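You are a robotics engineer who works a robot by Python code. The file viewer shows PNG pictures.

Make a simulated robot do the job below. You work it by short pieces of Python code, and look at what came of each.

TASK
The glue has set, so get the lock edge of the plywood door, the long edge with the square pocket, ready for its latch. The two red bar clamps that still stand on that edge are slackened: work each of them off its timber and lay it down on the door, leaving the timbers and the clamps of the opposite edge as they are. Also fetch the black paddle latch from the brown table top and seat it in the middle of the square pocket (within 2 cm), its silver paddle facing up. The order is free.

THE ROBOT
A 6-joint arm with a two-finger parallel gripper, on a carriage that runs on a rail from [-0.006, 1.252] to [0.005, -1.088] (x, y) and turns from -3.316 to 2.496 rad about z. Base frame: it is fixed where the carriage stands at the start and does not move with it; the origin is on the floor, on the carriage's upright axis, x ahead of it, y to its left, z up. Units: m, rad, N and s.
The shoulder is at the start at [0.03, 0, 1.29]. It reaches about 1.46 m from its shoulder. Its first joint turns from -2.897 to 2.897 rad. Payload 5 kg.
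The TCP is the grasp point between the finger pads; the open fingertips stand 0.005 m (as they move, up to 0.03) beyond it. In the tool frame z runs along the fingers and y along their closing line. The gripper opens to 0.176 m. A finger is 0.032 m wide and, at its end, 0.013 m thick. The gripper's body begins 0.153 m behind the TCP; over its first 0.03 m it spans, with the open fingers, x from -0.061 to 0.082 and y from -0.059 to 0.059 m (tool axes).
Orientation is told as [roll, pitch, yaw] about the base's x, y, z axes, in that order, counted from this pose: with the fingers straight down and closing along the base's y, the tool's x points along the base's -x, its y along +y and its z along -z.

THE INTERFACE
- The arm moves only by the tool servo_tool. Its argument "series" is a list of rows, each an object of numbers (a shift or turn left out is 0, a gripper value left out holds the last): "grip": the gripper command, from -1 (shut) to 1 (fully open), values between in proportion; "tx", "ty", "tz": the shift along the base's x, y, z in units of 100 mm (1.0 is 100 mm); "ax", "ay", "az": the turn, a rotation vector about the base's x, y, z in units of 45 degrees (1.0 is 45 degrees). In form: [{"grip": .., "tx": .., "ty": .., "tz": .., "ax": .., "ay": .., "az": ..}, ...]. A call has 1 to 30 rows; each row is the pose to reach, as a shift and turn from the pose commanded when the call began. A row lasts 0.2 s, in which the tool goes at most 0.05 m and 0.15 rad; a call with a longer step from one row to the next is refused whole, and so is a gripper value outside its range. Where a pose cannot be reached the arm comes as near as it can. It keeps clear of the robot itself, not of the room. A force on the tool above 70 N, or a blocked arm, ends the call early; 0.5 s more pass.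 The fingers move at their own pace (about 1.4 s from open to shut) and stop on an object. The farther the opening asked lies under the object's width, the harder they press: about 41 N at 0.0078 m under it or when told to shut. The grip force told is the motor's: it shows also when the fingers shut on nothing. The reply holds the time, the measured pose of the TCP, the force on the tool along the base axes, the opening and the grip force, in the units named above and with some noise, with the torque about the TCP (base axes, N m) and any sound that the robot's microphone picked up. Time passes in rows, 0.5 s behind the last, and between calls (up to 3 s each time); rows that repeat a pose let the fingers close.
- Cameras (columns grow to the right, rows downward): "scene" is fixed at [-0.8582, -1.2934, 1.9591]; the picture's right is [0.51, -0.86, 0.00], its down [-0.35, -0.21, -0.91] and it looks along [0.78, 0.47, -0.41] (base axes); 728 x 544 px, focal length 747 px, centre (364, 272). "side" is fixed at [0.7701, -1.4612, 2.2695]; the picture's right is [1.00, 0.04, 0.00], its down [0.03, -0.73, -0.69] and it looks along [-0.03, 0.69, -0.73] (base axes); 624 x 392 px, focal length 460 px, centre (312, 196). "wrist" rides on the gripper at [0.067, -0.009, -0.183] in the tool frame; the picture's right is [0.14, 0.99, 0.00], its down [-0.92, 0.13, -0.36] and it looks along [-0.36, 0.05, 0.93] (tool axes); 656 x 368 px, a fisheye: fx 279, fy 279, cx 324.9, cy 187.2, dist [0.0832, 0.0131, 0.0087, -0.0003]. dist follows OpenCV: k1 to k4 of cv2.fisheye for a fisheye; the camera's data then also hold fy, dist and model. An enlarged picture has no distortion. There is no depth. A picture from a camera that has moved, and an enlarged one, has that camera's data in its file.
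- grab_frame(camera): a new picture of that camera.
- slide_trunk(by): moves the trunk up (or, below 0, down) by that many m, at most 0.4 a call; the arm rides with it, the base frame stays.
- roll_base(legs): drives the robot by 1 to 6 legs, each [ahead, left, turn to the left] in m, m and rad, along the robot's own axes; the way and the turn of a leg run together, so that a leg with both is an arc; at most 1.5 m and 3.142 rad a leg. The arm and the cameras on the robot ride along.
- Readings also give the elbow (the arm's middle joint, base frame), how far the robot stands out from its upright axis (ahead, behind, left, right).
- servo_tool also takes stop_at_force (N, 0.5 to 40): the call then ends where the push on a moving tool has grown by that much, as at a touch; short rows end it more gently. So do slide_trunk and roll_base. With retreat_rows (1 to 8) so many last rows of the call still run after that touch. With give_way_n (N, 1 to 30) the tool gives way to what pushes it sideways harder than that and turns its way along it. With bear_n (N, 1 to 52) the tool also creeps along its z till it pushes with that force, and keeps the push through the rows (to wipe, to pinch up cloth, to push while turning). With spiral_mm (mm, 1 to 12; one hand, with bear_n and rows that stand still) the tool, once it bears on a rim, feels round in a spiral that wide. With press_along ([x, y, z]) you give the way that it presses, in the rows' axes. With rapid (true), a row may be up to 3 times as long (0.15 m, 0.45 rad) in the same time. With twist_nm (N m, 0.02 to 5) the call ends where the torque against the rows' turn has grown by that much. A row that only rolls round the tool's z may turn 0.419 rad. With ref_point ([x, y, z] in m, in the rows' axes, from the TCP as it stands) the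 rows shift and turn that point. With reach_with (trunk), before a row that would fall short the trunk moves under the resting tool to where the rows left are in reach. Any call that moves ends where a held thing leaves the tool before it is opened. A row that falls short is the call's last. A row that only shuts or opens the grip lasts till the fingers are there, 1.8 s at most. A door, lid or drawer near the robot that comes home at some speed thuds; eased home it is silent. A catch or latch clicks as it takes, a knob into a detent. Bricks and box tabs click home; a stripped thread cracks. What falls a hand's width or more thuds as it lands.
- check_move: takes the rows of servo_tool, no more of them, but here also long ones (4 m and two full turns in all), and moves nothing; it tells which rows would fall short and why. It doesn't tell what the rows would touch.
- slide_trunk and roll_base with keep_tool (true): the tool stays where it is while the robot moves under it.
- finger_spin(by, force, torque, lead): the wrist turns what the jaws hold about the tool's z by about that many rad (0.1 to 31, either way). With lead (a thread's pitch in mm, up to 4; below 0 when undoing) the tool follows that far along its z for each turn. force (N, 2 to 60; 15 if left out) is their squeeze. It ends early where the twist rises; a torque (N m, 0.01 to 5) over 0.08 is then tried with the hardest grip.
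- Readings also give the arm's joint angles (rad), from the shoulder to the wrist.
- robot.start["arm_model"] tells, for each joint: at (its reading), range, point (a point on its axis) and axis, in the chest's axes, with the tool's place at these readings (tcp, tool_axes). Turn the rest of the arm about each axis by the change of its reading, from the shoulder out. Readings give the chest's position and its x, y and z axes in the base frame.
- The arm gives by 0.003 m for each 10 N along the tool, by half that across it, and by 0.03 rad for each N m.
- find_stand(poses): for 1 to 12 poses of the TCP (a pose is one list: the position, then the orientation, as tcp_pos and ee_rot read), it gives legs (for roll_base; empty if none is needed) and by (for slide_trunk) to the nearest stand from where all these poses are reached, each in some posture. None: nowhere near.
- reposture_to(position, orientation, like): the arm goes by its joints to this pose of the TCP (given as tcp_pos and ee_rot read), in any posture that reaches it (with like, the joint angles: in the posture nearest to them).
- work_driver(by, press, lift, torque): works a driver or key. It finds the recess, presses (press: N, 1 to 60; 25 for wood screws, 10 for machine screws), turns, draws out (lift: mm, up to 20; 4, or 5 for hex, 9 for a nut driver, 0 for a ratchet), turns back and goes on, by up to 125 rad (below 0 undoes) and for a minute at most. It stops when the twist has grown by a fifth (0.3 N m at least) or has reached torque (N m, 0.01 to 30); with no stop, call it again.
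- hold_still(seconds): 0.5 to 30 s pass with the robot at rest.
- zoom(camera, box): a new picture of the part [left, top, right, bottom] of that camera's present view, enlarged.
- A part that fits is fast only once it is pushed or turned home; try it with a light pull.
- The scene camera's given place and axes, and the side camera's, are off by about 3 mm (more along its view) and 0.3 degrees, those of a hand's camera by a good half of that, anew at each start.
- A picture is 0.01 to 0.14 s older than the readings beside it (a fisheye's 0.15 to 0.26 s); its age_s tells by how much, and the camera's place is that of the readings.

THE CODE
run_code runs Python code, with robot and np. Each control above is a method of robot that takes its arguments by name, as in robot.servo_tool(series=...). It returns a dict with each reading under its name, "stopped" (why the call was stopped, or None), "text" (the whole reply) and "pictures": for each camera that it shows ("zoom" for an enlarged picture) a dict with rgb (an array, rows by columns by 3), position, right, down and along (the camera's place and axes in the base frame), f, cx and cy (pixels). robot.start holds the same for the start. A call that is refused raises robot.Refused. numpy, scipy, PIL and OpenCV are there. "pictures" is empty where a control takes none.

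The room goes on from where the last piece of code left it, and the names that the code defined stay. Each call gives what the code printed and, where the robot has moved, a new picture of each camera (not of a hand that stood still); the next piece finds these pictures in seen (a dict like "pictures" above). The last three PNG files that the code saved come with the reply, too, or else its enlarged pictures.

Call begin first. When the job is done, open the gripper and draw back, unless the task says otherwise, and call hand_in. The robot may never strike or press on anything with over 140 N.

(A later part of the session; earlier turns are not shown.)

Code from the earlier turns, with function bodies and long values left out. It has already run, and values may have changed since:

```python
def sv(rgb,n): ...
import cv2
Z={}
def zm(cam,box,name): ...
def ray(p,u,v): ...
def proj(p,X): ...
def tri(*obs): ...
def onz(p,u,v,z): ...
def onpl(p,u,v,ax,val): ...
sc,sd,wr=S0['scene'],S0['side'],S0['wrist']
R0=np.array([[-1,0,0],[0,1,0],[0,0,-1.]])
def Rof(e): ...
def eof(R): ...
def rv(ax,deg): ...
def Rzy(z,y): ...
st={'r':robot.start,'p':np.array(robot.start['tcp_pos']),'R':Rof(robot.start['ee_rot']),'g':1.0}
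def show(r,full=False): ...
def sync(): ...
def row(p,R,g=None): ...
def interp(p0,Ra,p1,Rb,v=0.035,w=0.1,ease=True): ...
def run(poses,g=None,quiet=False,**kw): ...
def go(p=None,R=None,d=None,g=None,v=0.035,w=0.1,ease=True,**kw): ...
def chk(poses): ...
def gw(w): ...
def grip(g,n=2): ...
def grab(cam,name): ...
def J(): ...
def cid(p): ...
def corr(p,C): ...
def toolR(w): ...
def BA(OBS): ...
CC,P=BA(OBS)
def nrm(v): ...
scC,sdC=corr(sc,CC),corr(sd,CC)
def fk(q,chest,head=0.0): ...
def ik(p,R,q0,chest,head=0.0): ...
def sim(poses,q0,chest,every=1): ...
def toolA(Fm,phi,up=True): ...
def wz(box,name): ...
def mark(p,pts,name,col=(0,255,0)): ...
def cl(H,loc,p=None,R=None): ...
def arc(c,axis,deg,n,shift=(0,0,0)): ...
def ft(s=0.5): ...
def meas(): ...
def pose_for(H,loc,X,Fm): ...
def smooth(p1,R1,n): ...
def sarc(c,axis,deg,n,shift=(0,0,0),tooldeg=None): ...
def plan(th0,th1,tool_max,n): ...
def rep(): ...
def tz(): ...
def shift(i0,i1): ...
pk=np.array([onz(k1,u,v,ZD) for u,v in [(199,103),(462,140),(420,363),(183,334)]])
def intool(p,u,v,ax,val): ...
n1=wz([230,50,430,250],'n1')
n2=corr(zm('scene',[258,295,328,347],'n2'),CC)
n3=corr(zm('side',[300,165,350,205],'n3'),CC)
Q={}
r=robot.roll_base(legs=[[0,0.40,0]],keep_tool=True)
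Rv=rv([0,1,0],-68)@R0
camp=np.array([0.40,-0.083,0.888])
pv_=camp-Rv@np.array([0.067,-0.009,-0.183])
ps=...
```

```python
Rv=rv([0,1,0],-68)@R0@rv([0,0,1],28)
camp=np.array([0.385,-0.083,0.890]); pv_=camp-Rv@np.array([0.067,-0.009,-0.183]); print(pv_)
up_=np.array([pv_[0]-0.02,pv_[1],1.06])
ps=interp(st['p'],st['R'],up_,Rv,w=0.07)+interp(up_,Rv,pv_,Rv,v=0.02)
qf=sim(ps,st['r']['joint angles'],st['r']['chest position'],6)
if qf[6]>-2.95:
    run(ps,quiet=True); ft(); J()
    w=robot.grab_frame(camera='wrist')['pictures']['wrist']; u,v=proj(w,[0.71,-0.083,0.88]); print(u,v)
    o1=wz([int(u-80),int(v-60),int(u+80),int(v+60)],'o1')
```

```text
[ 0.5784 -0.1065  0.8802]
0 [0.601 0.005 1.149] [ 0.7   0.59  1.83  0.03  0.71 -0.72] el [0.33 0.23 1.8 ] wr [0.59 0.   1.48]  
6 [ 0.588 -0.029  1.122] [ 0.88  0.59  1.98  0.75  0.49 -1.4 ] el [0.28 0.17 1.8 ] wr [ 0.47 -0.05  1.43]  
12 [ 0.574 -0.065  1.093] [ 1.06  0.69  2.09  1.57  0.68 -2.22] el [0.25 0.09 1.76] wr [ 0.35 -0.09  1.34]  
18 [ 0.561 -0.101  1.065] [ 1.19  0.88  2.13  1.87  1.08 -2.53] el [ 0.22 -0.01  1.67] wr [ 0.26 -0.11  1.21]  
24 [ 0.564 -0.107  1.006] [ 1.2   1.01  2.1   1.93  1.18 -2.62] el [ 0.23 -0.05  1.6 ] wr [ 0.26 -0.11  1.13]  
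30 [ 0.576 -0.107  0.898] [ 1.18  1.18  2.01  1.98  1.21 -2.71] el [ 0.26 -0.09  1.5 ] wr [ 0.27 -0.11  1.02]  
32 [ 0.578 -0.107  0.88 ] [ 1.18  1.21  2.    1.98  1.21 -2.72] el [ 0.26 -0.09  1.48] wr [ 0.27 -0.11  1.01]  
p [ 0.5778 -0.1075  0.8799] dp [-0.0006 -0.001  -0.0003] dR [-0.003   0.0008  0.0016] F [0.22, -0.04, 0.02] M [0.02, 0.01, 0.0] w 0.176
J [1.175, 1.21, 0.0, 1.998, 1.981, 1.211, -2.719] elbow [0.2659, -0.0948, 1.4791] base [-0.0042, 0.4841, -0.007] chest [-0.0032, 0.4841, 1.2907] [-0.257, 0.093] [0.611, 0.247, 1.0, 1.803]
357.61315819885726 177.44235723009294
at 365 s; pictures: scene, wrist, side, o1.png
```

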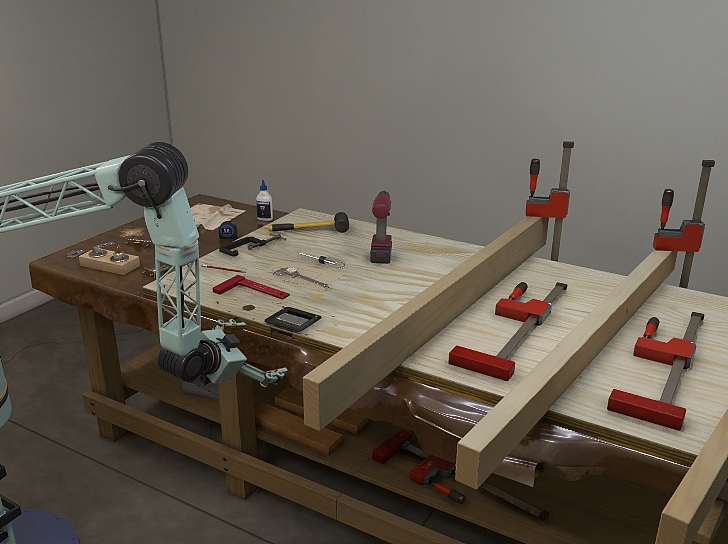

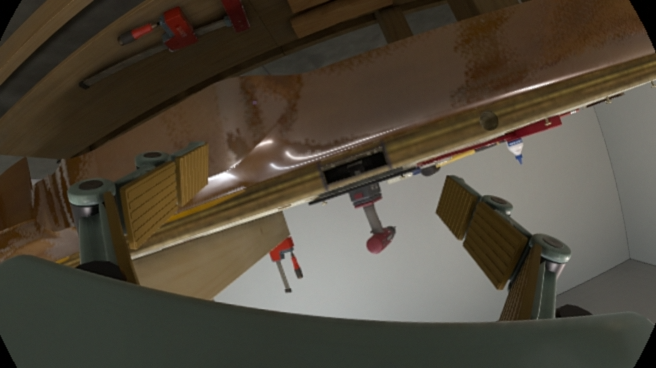

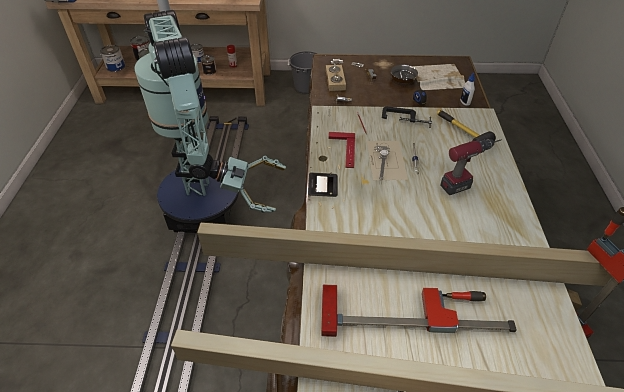

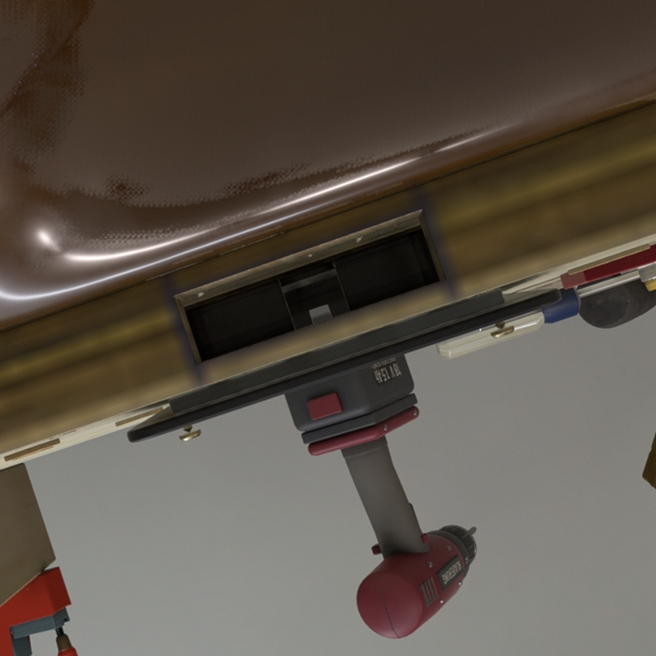

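```python
def rect(p,x,name,y0=-0.17,y1=0.005,z0=0.84,z1=0.905,s=7000):
    ys=np.arange(y1,y0,-1/s); zs=np.arange(z1,z0,-1/s); Y,Zz=np.meshgrid(ys,zs)
    uv=proj(p,np.stack([np.full_like(Y,x),Y,Zz],-1)).astype(np.float32)
    im=cv2.remap(np.asarray(p['rgb']),uv[...,0],uv[...,1],cv2.INTER_CUBIC)
    im=(255*(im/255.)**0.6).astype(np.uint8)
    for z in np.arange(z0,z1,0.005):
        r_=int((z1-z)*s); cv2.line(im,(0,r_),(25,r_),(0,255,0),1); cv2.putText(im,'%.3f'%z,(28,r_+4),0,0.4,(0,255,0),1)
    sv(im,name+'.png')
o2=wz([int(u-56),int(v-35),int(u+56),int(v+40)],'o2')
rect(o2,0.70,'o3')
```

```text
at 365 s; pictures: o2.png, o3.png
```

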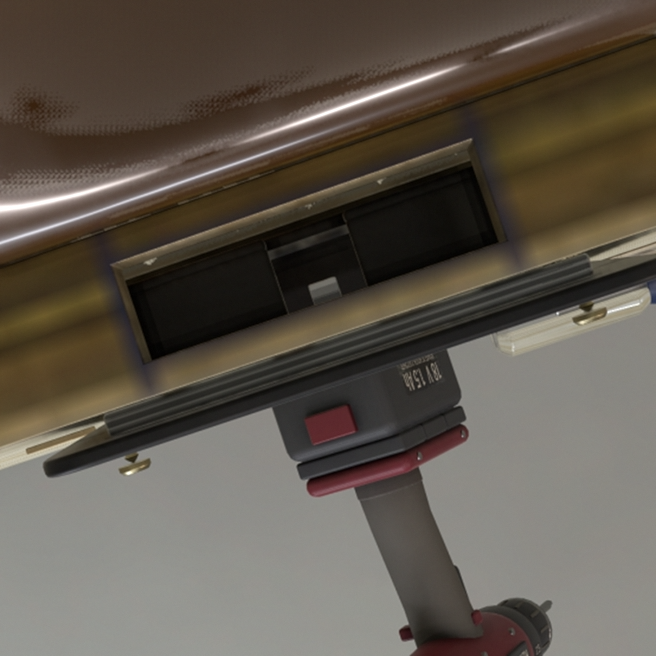

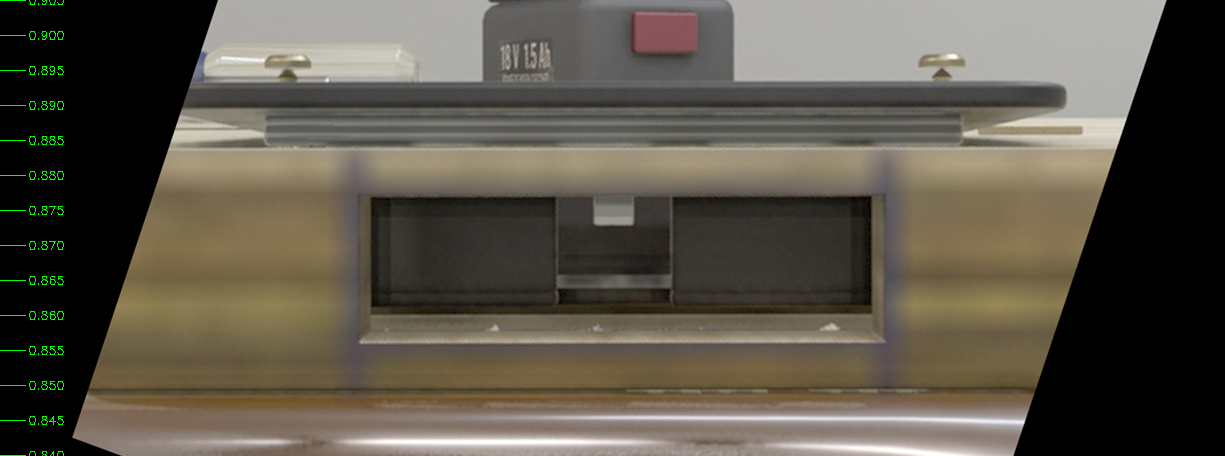

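```python
ps=interp(st['p'],st['R'],up_,Rv,v=0.025)+interp(up_,Rv,np.array([0.62,0.0,1.12]),R0,w=0.07)
run(ps,quiet=True); J()
r=robot.roll_base(legs=[[0,-0.38,0]],keep_tool=True); show(r); J(); sync()
grip(gw(0.05),3)
go([0.76,-0.29,1.0],R0,quiet=True)
go([0.76,-0.29,0.925],R0,v=0.02,quiet=True); ft()
r=go(d=[0,0,-0.02],v=0.001,ease=False,stop_at_force=3); ft(); ztouch=st['r']['tcp_pos'][2]; print(ztouch)
go(d=[0,0,0.05],v=0.015,quiet=True)
```

```text
J [0.677, 0.642, 0.0, 1.799, 0.003, 0.696, -0.689] elbow [0.3577, 0.2145, 1.7831] base [-0.0043, 0.4841, -0.007] chest [-0.0034, 0.4839, 1.2907] [-0.257, 0.093] [0.696, 0.247, 1.0, 1.803]
t 380.2 p [0.6173 0.0004 1.1185] e [ 0.    -0.003 -0.003] F [-0.3, -0.4, -0.2] M [0.11, 0.02, -0.02] w 0.176 gf 0.0 stop None
J [0.166, 0.476, 0.0, 2.178, 0.002, 0.483, -0.176] elbow [0.3615, 0.046, 1.845] base [-0.0001, 0.1076, -0.013] chest [0.0001, 0.1074, 1.2904] [-0.257, 0.093] [0.683, 0.247, 1.377, 1.427]
t 381.9 p [0.6174 0.0007 1.1184] e [ 0.    -0.003 -0.003] F [-0.4, -0.3, -0.3] M [0.0, 0.02, -0.01] w 0.0505 gf 0.0 stop None
   >> mean force: [-0.05, 0.18, 0.12]
   >> joints allow a turn about the tool's z of: [3.142, -2.793]
p [ 0.7628 -0.2873  0.9261] dp [0.0028 0.0027 0.0011] dR [ 0.001 -0.004 -0.003] F [-0.28, 0.15, 0.07] M [0.02, 0.0, -0.03] w 0.0505
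t 389.9 p [ 0.7612 -0.289   0.9144] e [ 0.001 -0.004 -0.003] F [0.9, 0.0, 0.3] M [0.01, 0.01, 0.02] w 0.0505 gf 0.0 stop stopped in row 13: the force on the tool changed by as much as was asked; the commanded pose now lies on the row's line, as far along as the tool got
   >> joints allow a turn about the tool's z of: [3.491, -2.443]
   >> stopped in row 13: the force on the tool changed by as much as was asked; the commanded pose now lies on the row's line, as far along as the tool got
p [ 0.7612 -0.289   0.9144] dp [0. 0. 0.] dR [0. 0. 0.] F [-0.04, -0.19, 0.02] M [0.02, 0.01, -0.05] w 0.0505
0.9144
at 392 s; pictures: scene, wrist, side
```

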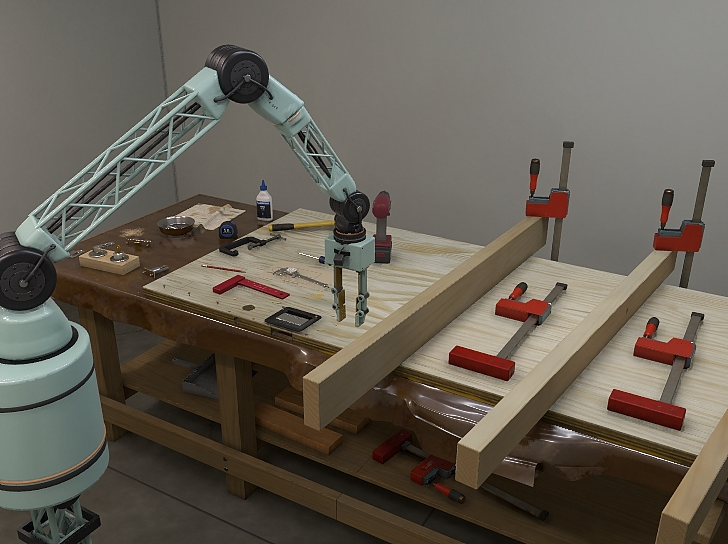

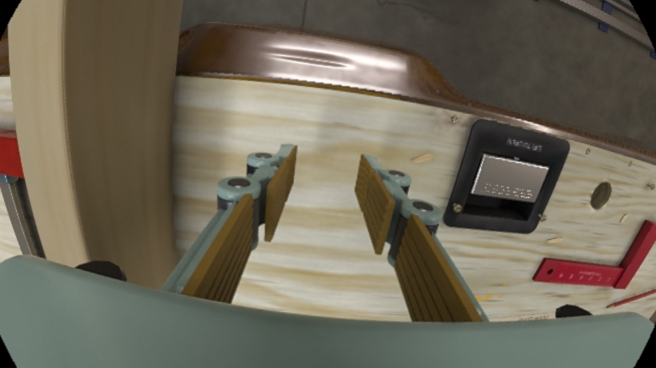

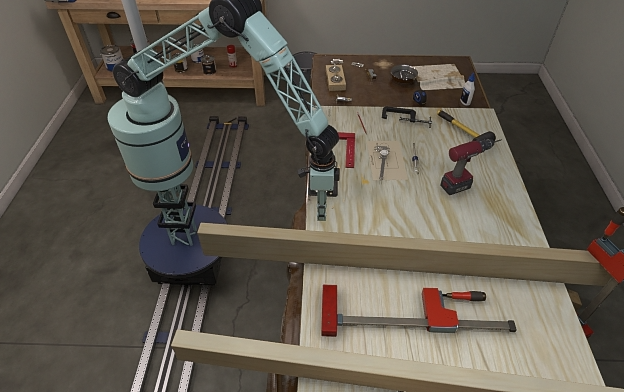

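```python
go([0.672,-0.083,0.965],R0,v=0.025,quiet=True); ft()
go([0.672,-0.083,0.916],R0,v=0.008,stop_at_force=4,quiet=True); ft()
p_,_=meas(); go(d=[0.674-p_[0],-0.083-p_[1],0.9163-p_[2]],v=0.002,ease=False,quiet=True); ft()
zm('scene',[250,290,330,352],'g1')
q=wz([220,90,440,300],'g2')
```

```text
p [ 0.6727 -0.0839  0.9663] dp [ 0.0007 -0.0009  0.0013] dR [0.001 0.002 0.003] F [-0.08, 0.41, -0.01] M [0.02, 0.03, 0.0] w 0.0505
p [ 0.6729 -0.0837  0.9173] dp [ 0.0009 -0.0007  0.0013] dR [0.001 0.002 0.003] F [0.19, 0.37, -0.08] M [-0.02, 0.01, -0.02] w 0.0505
p [ 0.6727 -0.0824  0.9163] dp [-0.0004 -0.0001  0.0013] dR [0.001 0.002 0.003] F [-0.3, 0.13, 0.29] M [0.02, -0.01, -0.05] w 0.0505
at 399 s; pictures: scene, wrist, side, g1.png, g2.png
```

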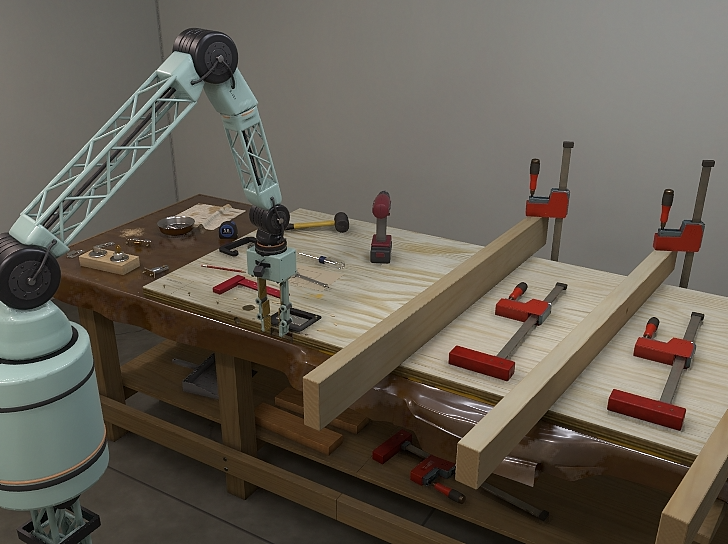

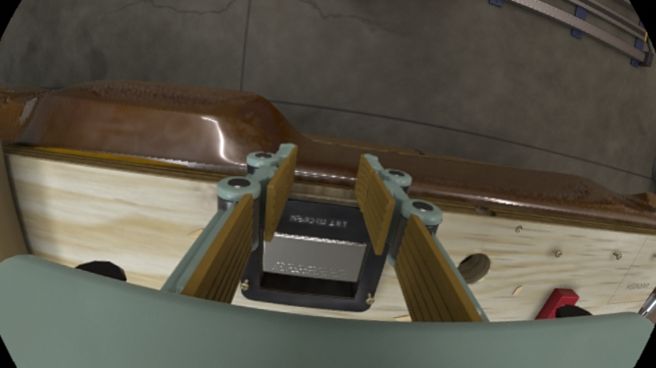

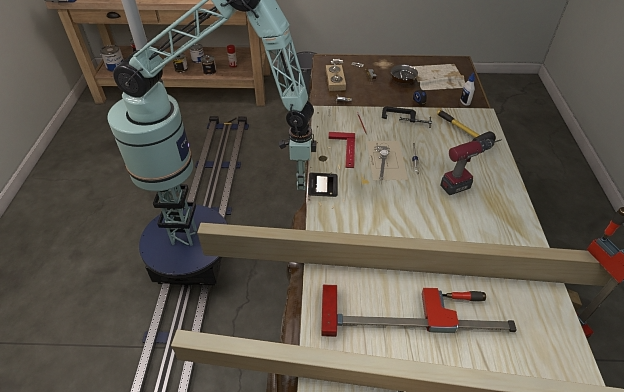

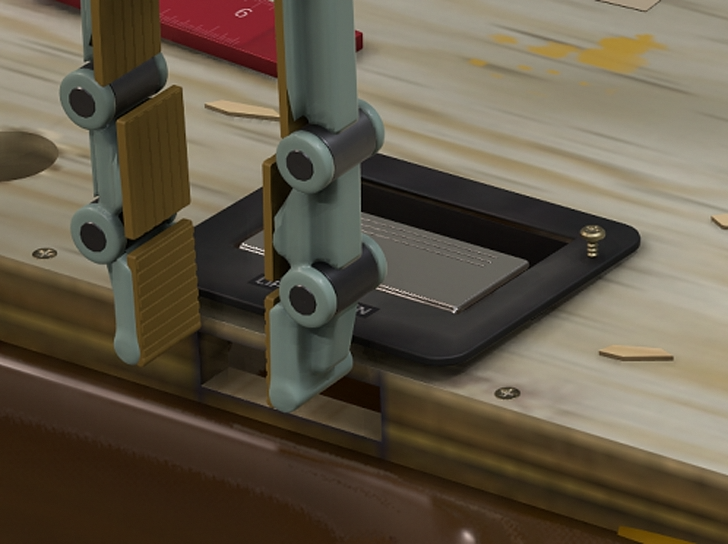

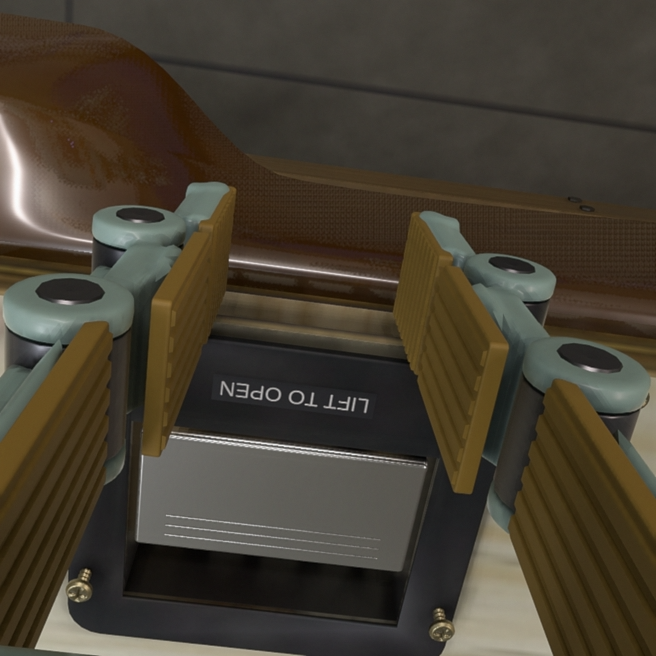

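```python
ims=[]
def lz(): return np.asarray(robot.zoom(camera='scene',box=[262,297,326,345])['pictures']['zoom']['rgb'])
r=go(d=[0.009,0,0],v=0.0015,ease=False,stop_at_force=6,quiet=True); ft(); ims.append(lz())
for i in range(3):
    if r['stopped']: break
    r=go(d=[0.002,0,0],v=0.0007,ease=False,stop_at_force=6,quiet=True); rr=ft(); ims.append(lz())
    if rr['mean force'][0]<-5: break
while len(ims)<4: ims.append(ims[-1]*0)
sv(np.vstack([np.hstack([i[100:450,250:] for i in ims[:2]]),np.hstack([i[100:450,250:] for i in ims[2:]])]),'g1.png')
```

```text
p [ 0.682  -0.083   0.9151] dp [-0.0001 -0.0007  0.0001] dR [0.001 0.002 0.003] F [-0.25, 0.11, 0.0] M [0.01, 0.0, 0.03] w 0.0505
p [ 0.6846 -0.0827  0.9162] dp [ 0.0005 -0.0004  0.0012] dR [0.001 0.002 0.003] F [-0.36, 0.01, -0.04] M [0.0, 0.02, -0.02] w 0.0505
p [ 0.6847 -0.0835  0.916 ] dp [-0.0014 -0.0012  0.001 ] dR [-0.     0.002  0.001] F [-1.64, -0.43, 0.29] M [-0.01, 0.04, -0.02] w 0.0505
p [ 0.6882 -0.0826  0.9148] dp [ 0.0001 -0.0003 -0.0002] dR [-0.     0.002  0.001] F [-1.25, -0.29, 0.4] M [0.0, 0.02, 0.02] w 0.0505
at 406 s; pictures: scene, wrist, side, g1.png
```

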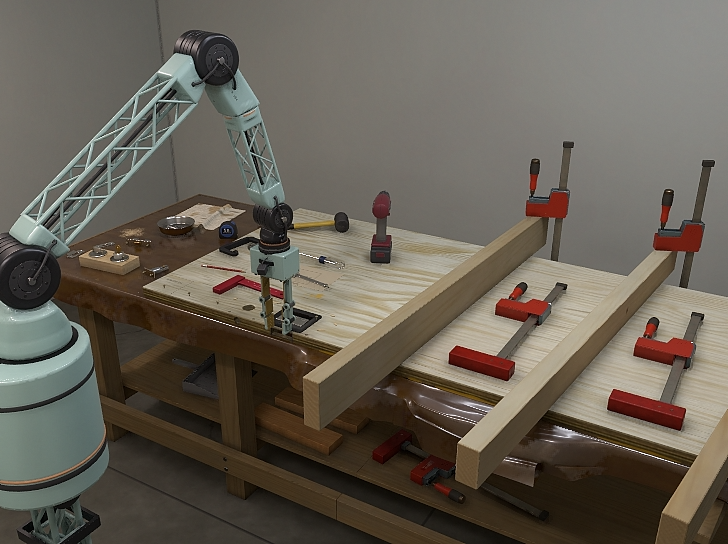

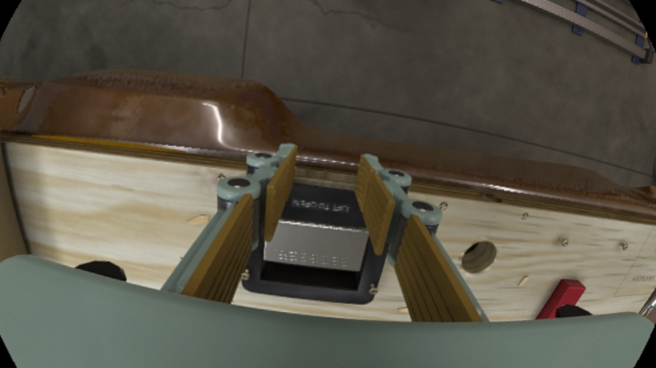

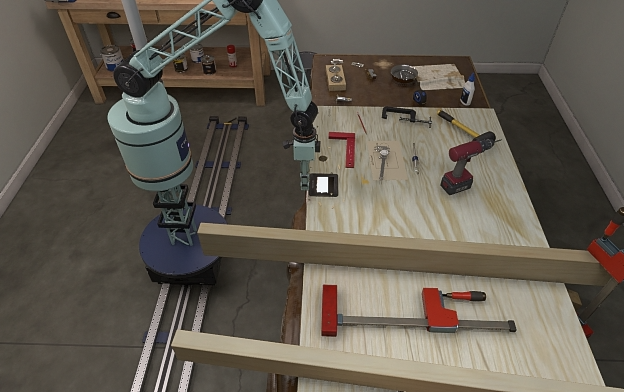

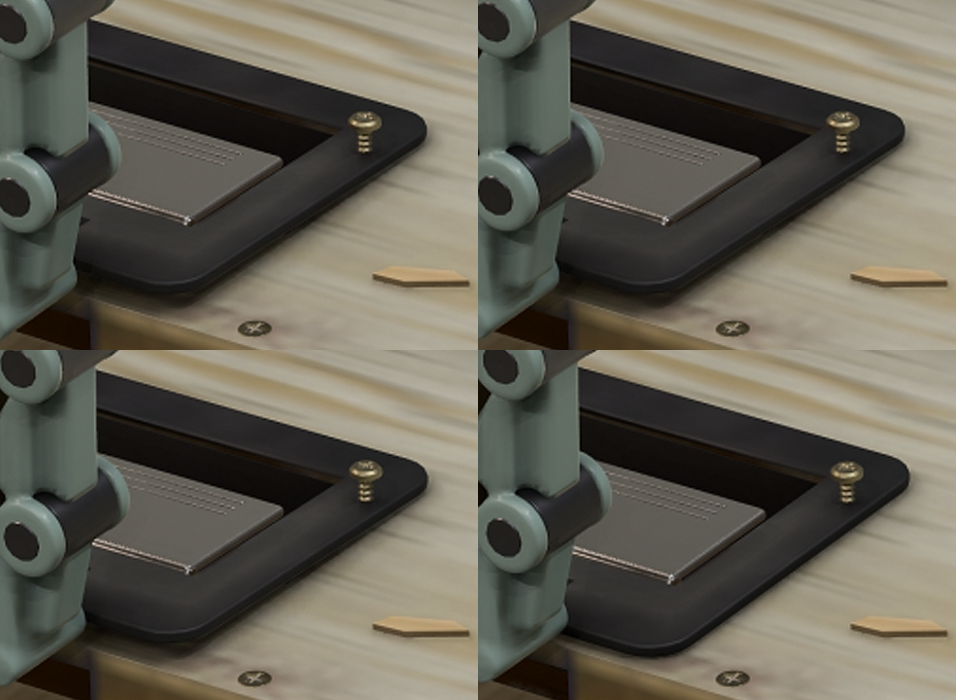

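```python
go(d=[-0.012,0,0.001],v=0.003,quiet=True)
go(d=[0,0,0.08],v=0.02,quiet=True)
go([0.765,-0.083,1.03],R0,g=1.0,quiet=True); grip(1.0); ft()
n1=wz([230,50,430,250],'n1')
go([0.60,0.15,1.25],R0,quiet=True); ft()
n2=corr(zm('scene',[258,295,328,347],'n2'),CC)
n3=corr(zm('side',[300,165,350,205],'n3'),CC)
sv(Z['n1']['rgb'],'n1.png')
```

```text
t 410.8 p [ 0.7651 -0.0832  1.0317] e [0.001 0.003 0.   ] F [-0.8, -0.3, -0.4] M [0.02, 0.02, 0.02] w 0.1757 gf 0.0 stop None
   >> mean force: [0.08, 0.07, -0.17]
   >> joints allow a turn about the tool's z of: [3.142, -2.618]
p [ 0.7651 -0.0832  1.0317] dp [ 0.0001 -0.0002  0.0017] dR [ 0.001  0.003 -0.   ] F [0.21, 0.05, -0.07] M [0.02, 0.01, -0.04] w 0.1757
p [0.6001 0.1491 1.2518] dp [ 0.0001 -0.0009  0.0018] dR [-0.     0.004  0.001] F [-0.12, 0.61, -0.11] M [0.0, -0.01, 0.02] w 0.1757
at 415 s; pictures: scene, wrist, side, n2.png, n3.png, n1.png
```

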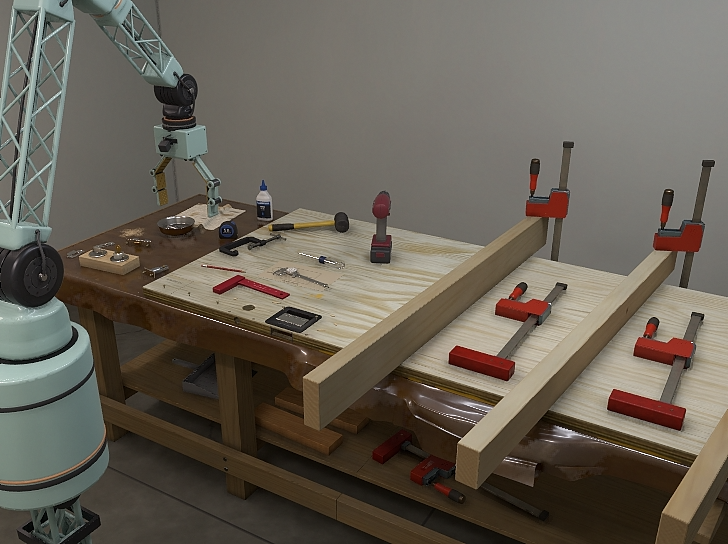

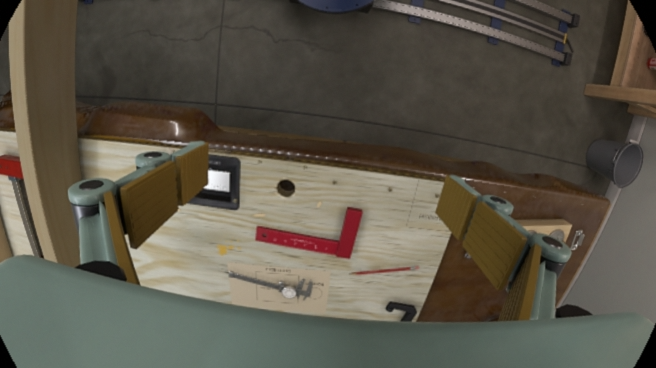

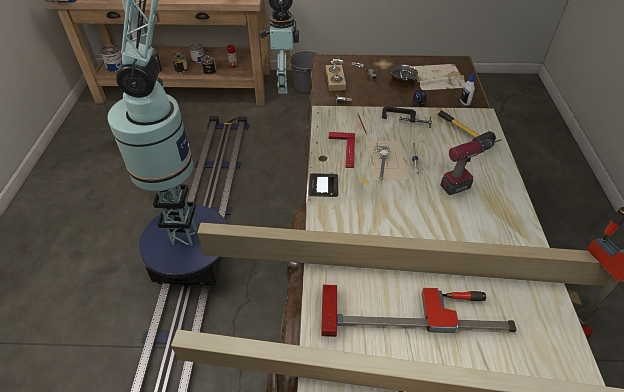

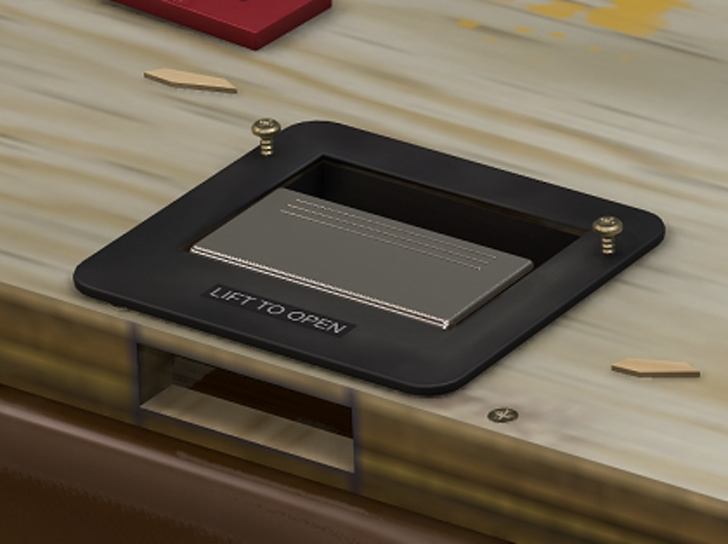

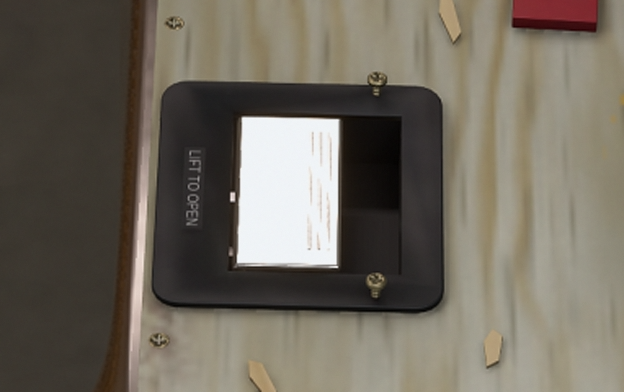

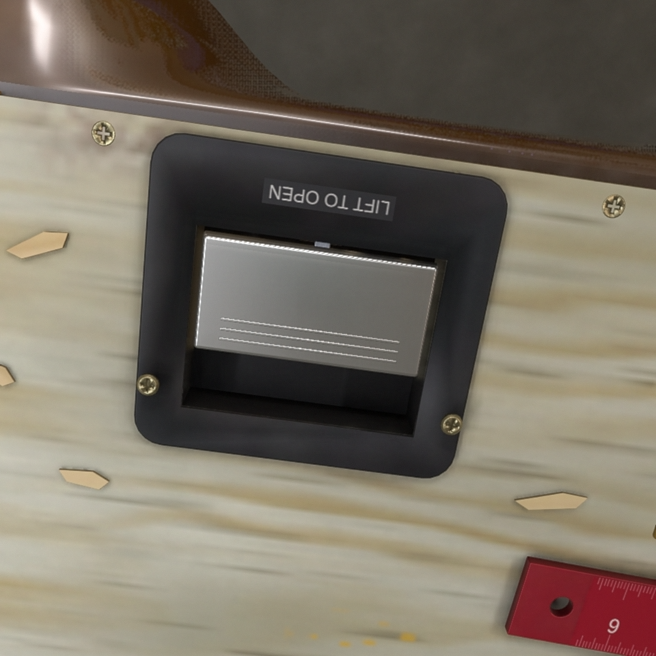

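```python
for n,obs in {'pad -x-y':[(n1,205,236),(n2,446,326),(n3,236,267)],'pad -x+y':[(n1,437,267),(n2,192,249),(n3,241,116)],'pad +x-y':[(n1,196,346),(n2,533,262),(n3,338,267)],'pad +x+y':[(n1,419,375),(n2,282,189),(n3,340,118)]}.items():
    print(n,*tri(*obs))
flq=np.array([onz(n3,u,v,0.8855) for u,v in [(161,80),(443,87),(444,311),(152,305)]]); print(flq.mean(0),'pocket',pk.mean(0))
robot.hold_still(seconds=3)
e1_=grab('scene','e1'); e2_=grab('side','e2')
d1=(0.5*e1_['rgb']+0.5*sc['rgb']).astype(np.uint8); d2=(0.5*e2_['rgb']+0.5*sd['rgb']).astype(np.uint8)
sv(cv2.resize(d1,None,fx=1.8,fy=1.8,interpolation=cv2.INTER_CUBIC),'d1.png'); sv(cv2.resize(d2,None,fx=2,fy=2,interpolation=cv2.INTER_CUBIC),'d2.png')
zm('scene',[420,130,728,500],'d3')
ec=corr(e2_,CC)
print('timber 2 end now',onz(ec,177.5,331.5,0.985),'start',onz(sdC,178,329,0.985))
```

```text
pad -x-y [ 0.7413 -0.1277  0.8862] [0.0008, 0.0005, 0.0009]
pad -x+y [ 0.7406 -0.0372  0.8871] [0.0011, 0.0003, 0.0013]
pad +x-y [ 0.7848 -0.1275  0.8871] [0.0009, 0.0001, 0.0008]
pad +x+y [ 0.7845 -0.0367  0.887 ] [0.0012, 0.0005, 0.0009]
[ 0.7686 -0.0817  0.8855] pocket [ 0.7674 -0.0837  0.8828]
timber 2 end now [ 0.3411 -0.8191  0.985 ] start [ 0.3406 -0.811   0.985 ]
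at 418 s; pictures: scene, wrist, side, d1.png, d2.png, d3.png
```

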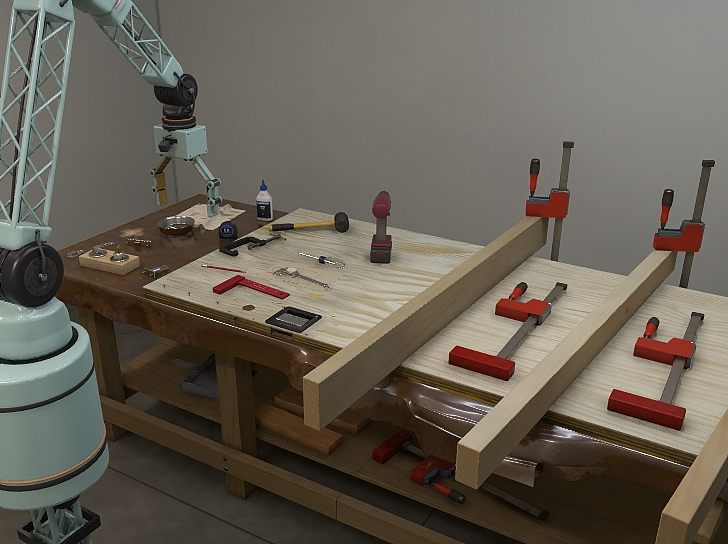

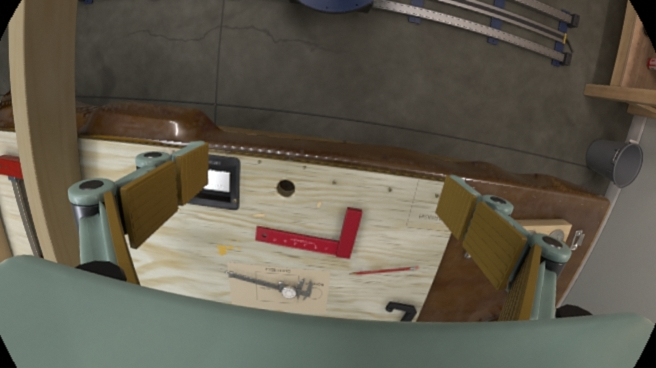

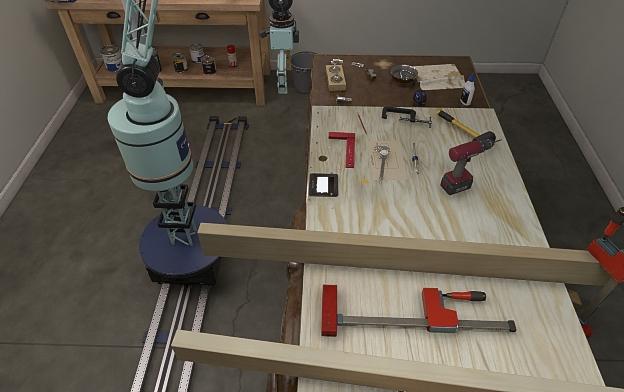

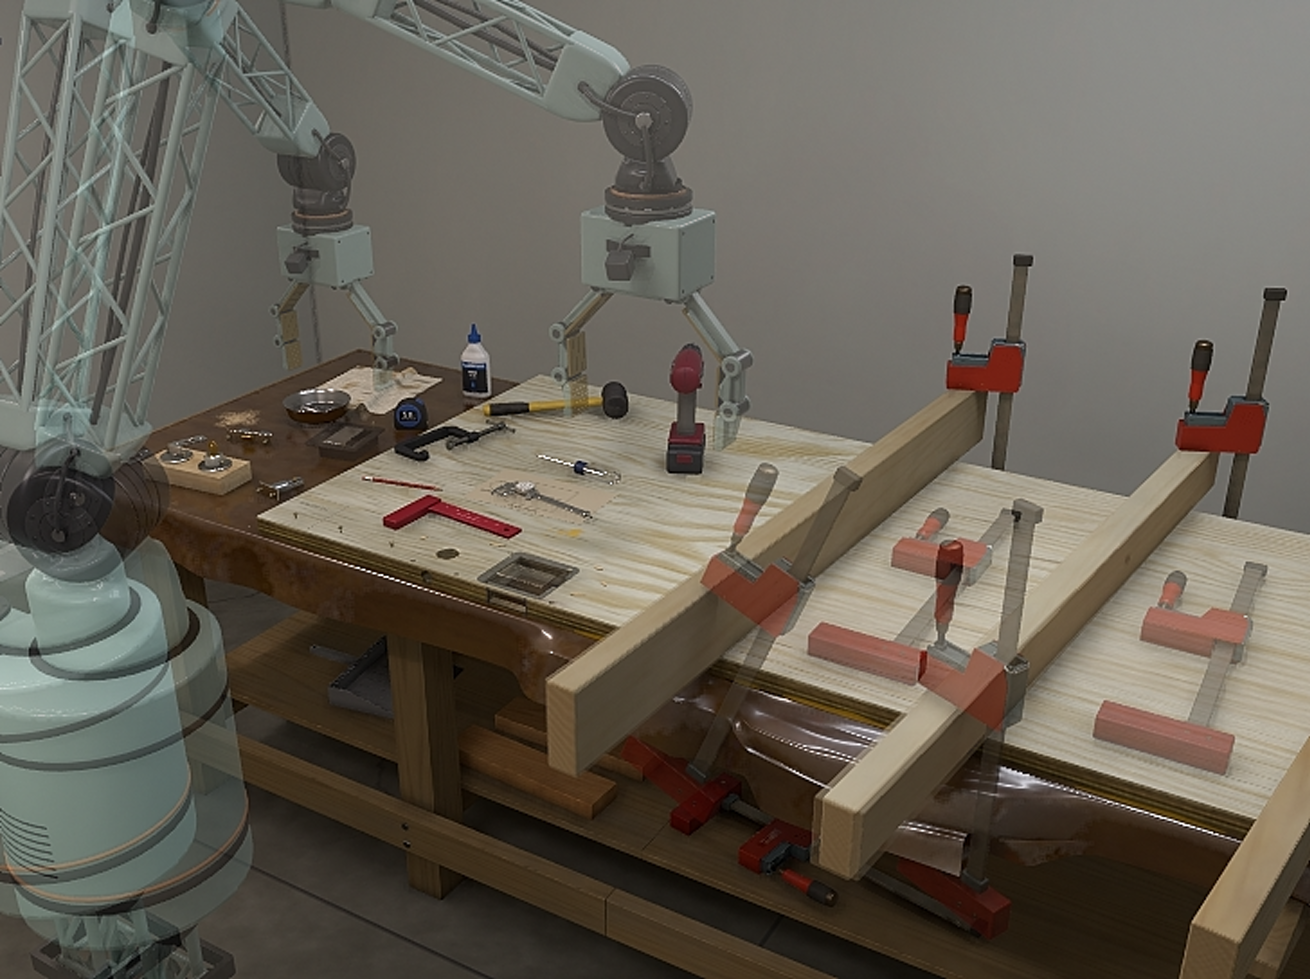

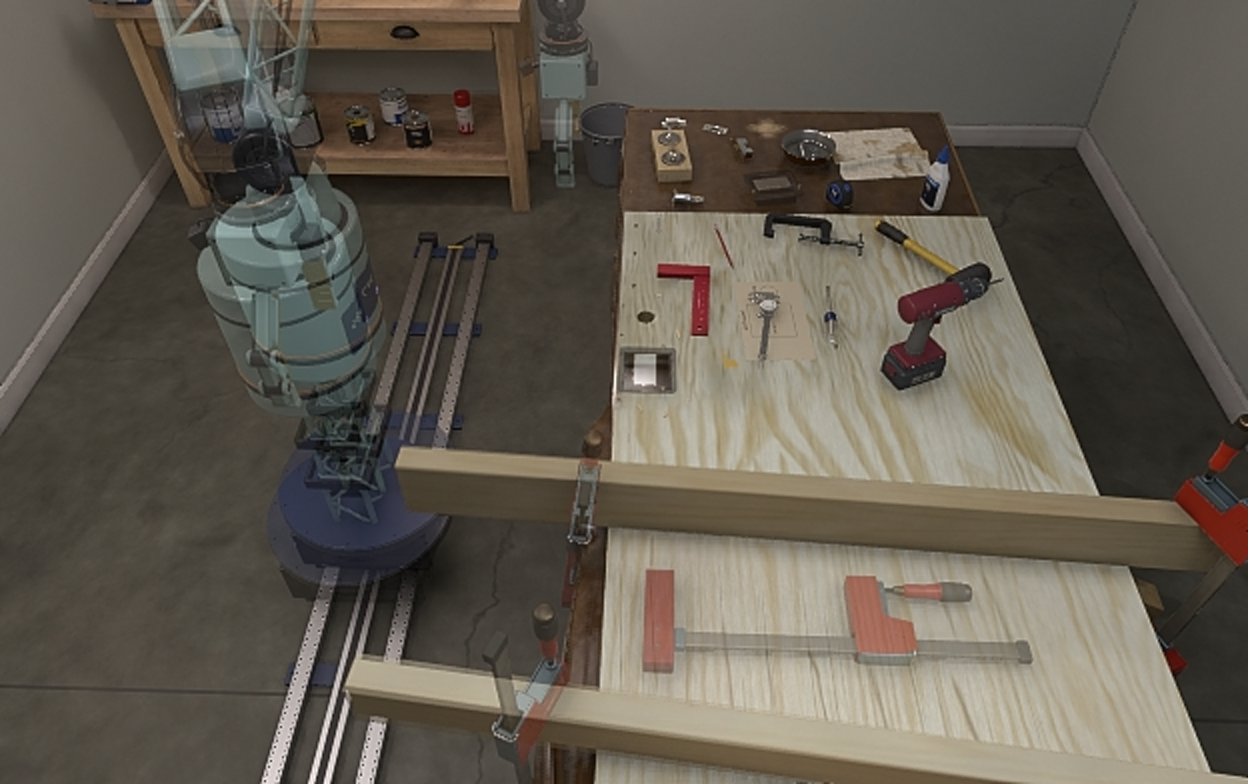

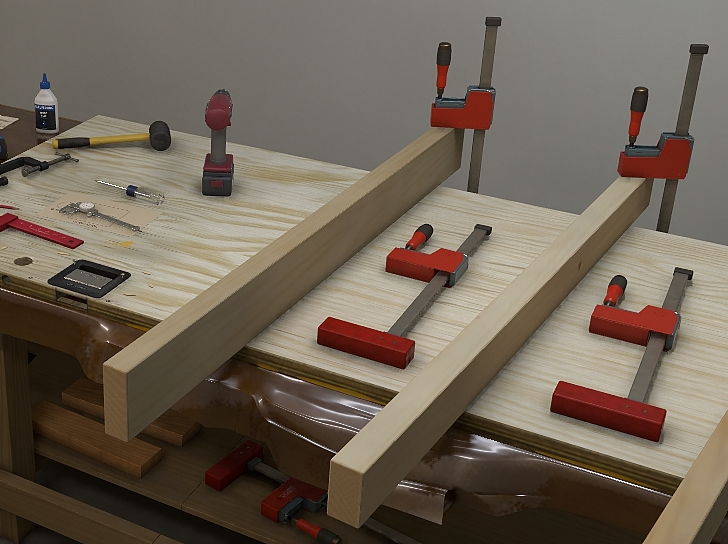

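Request:
hand_in()

```text
Handed in.
```

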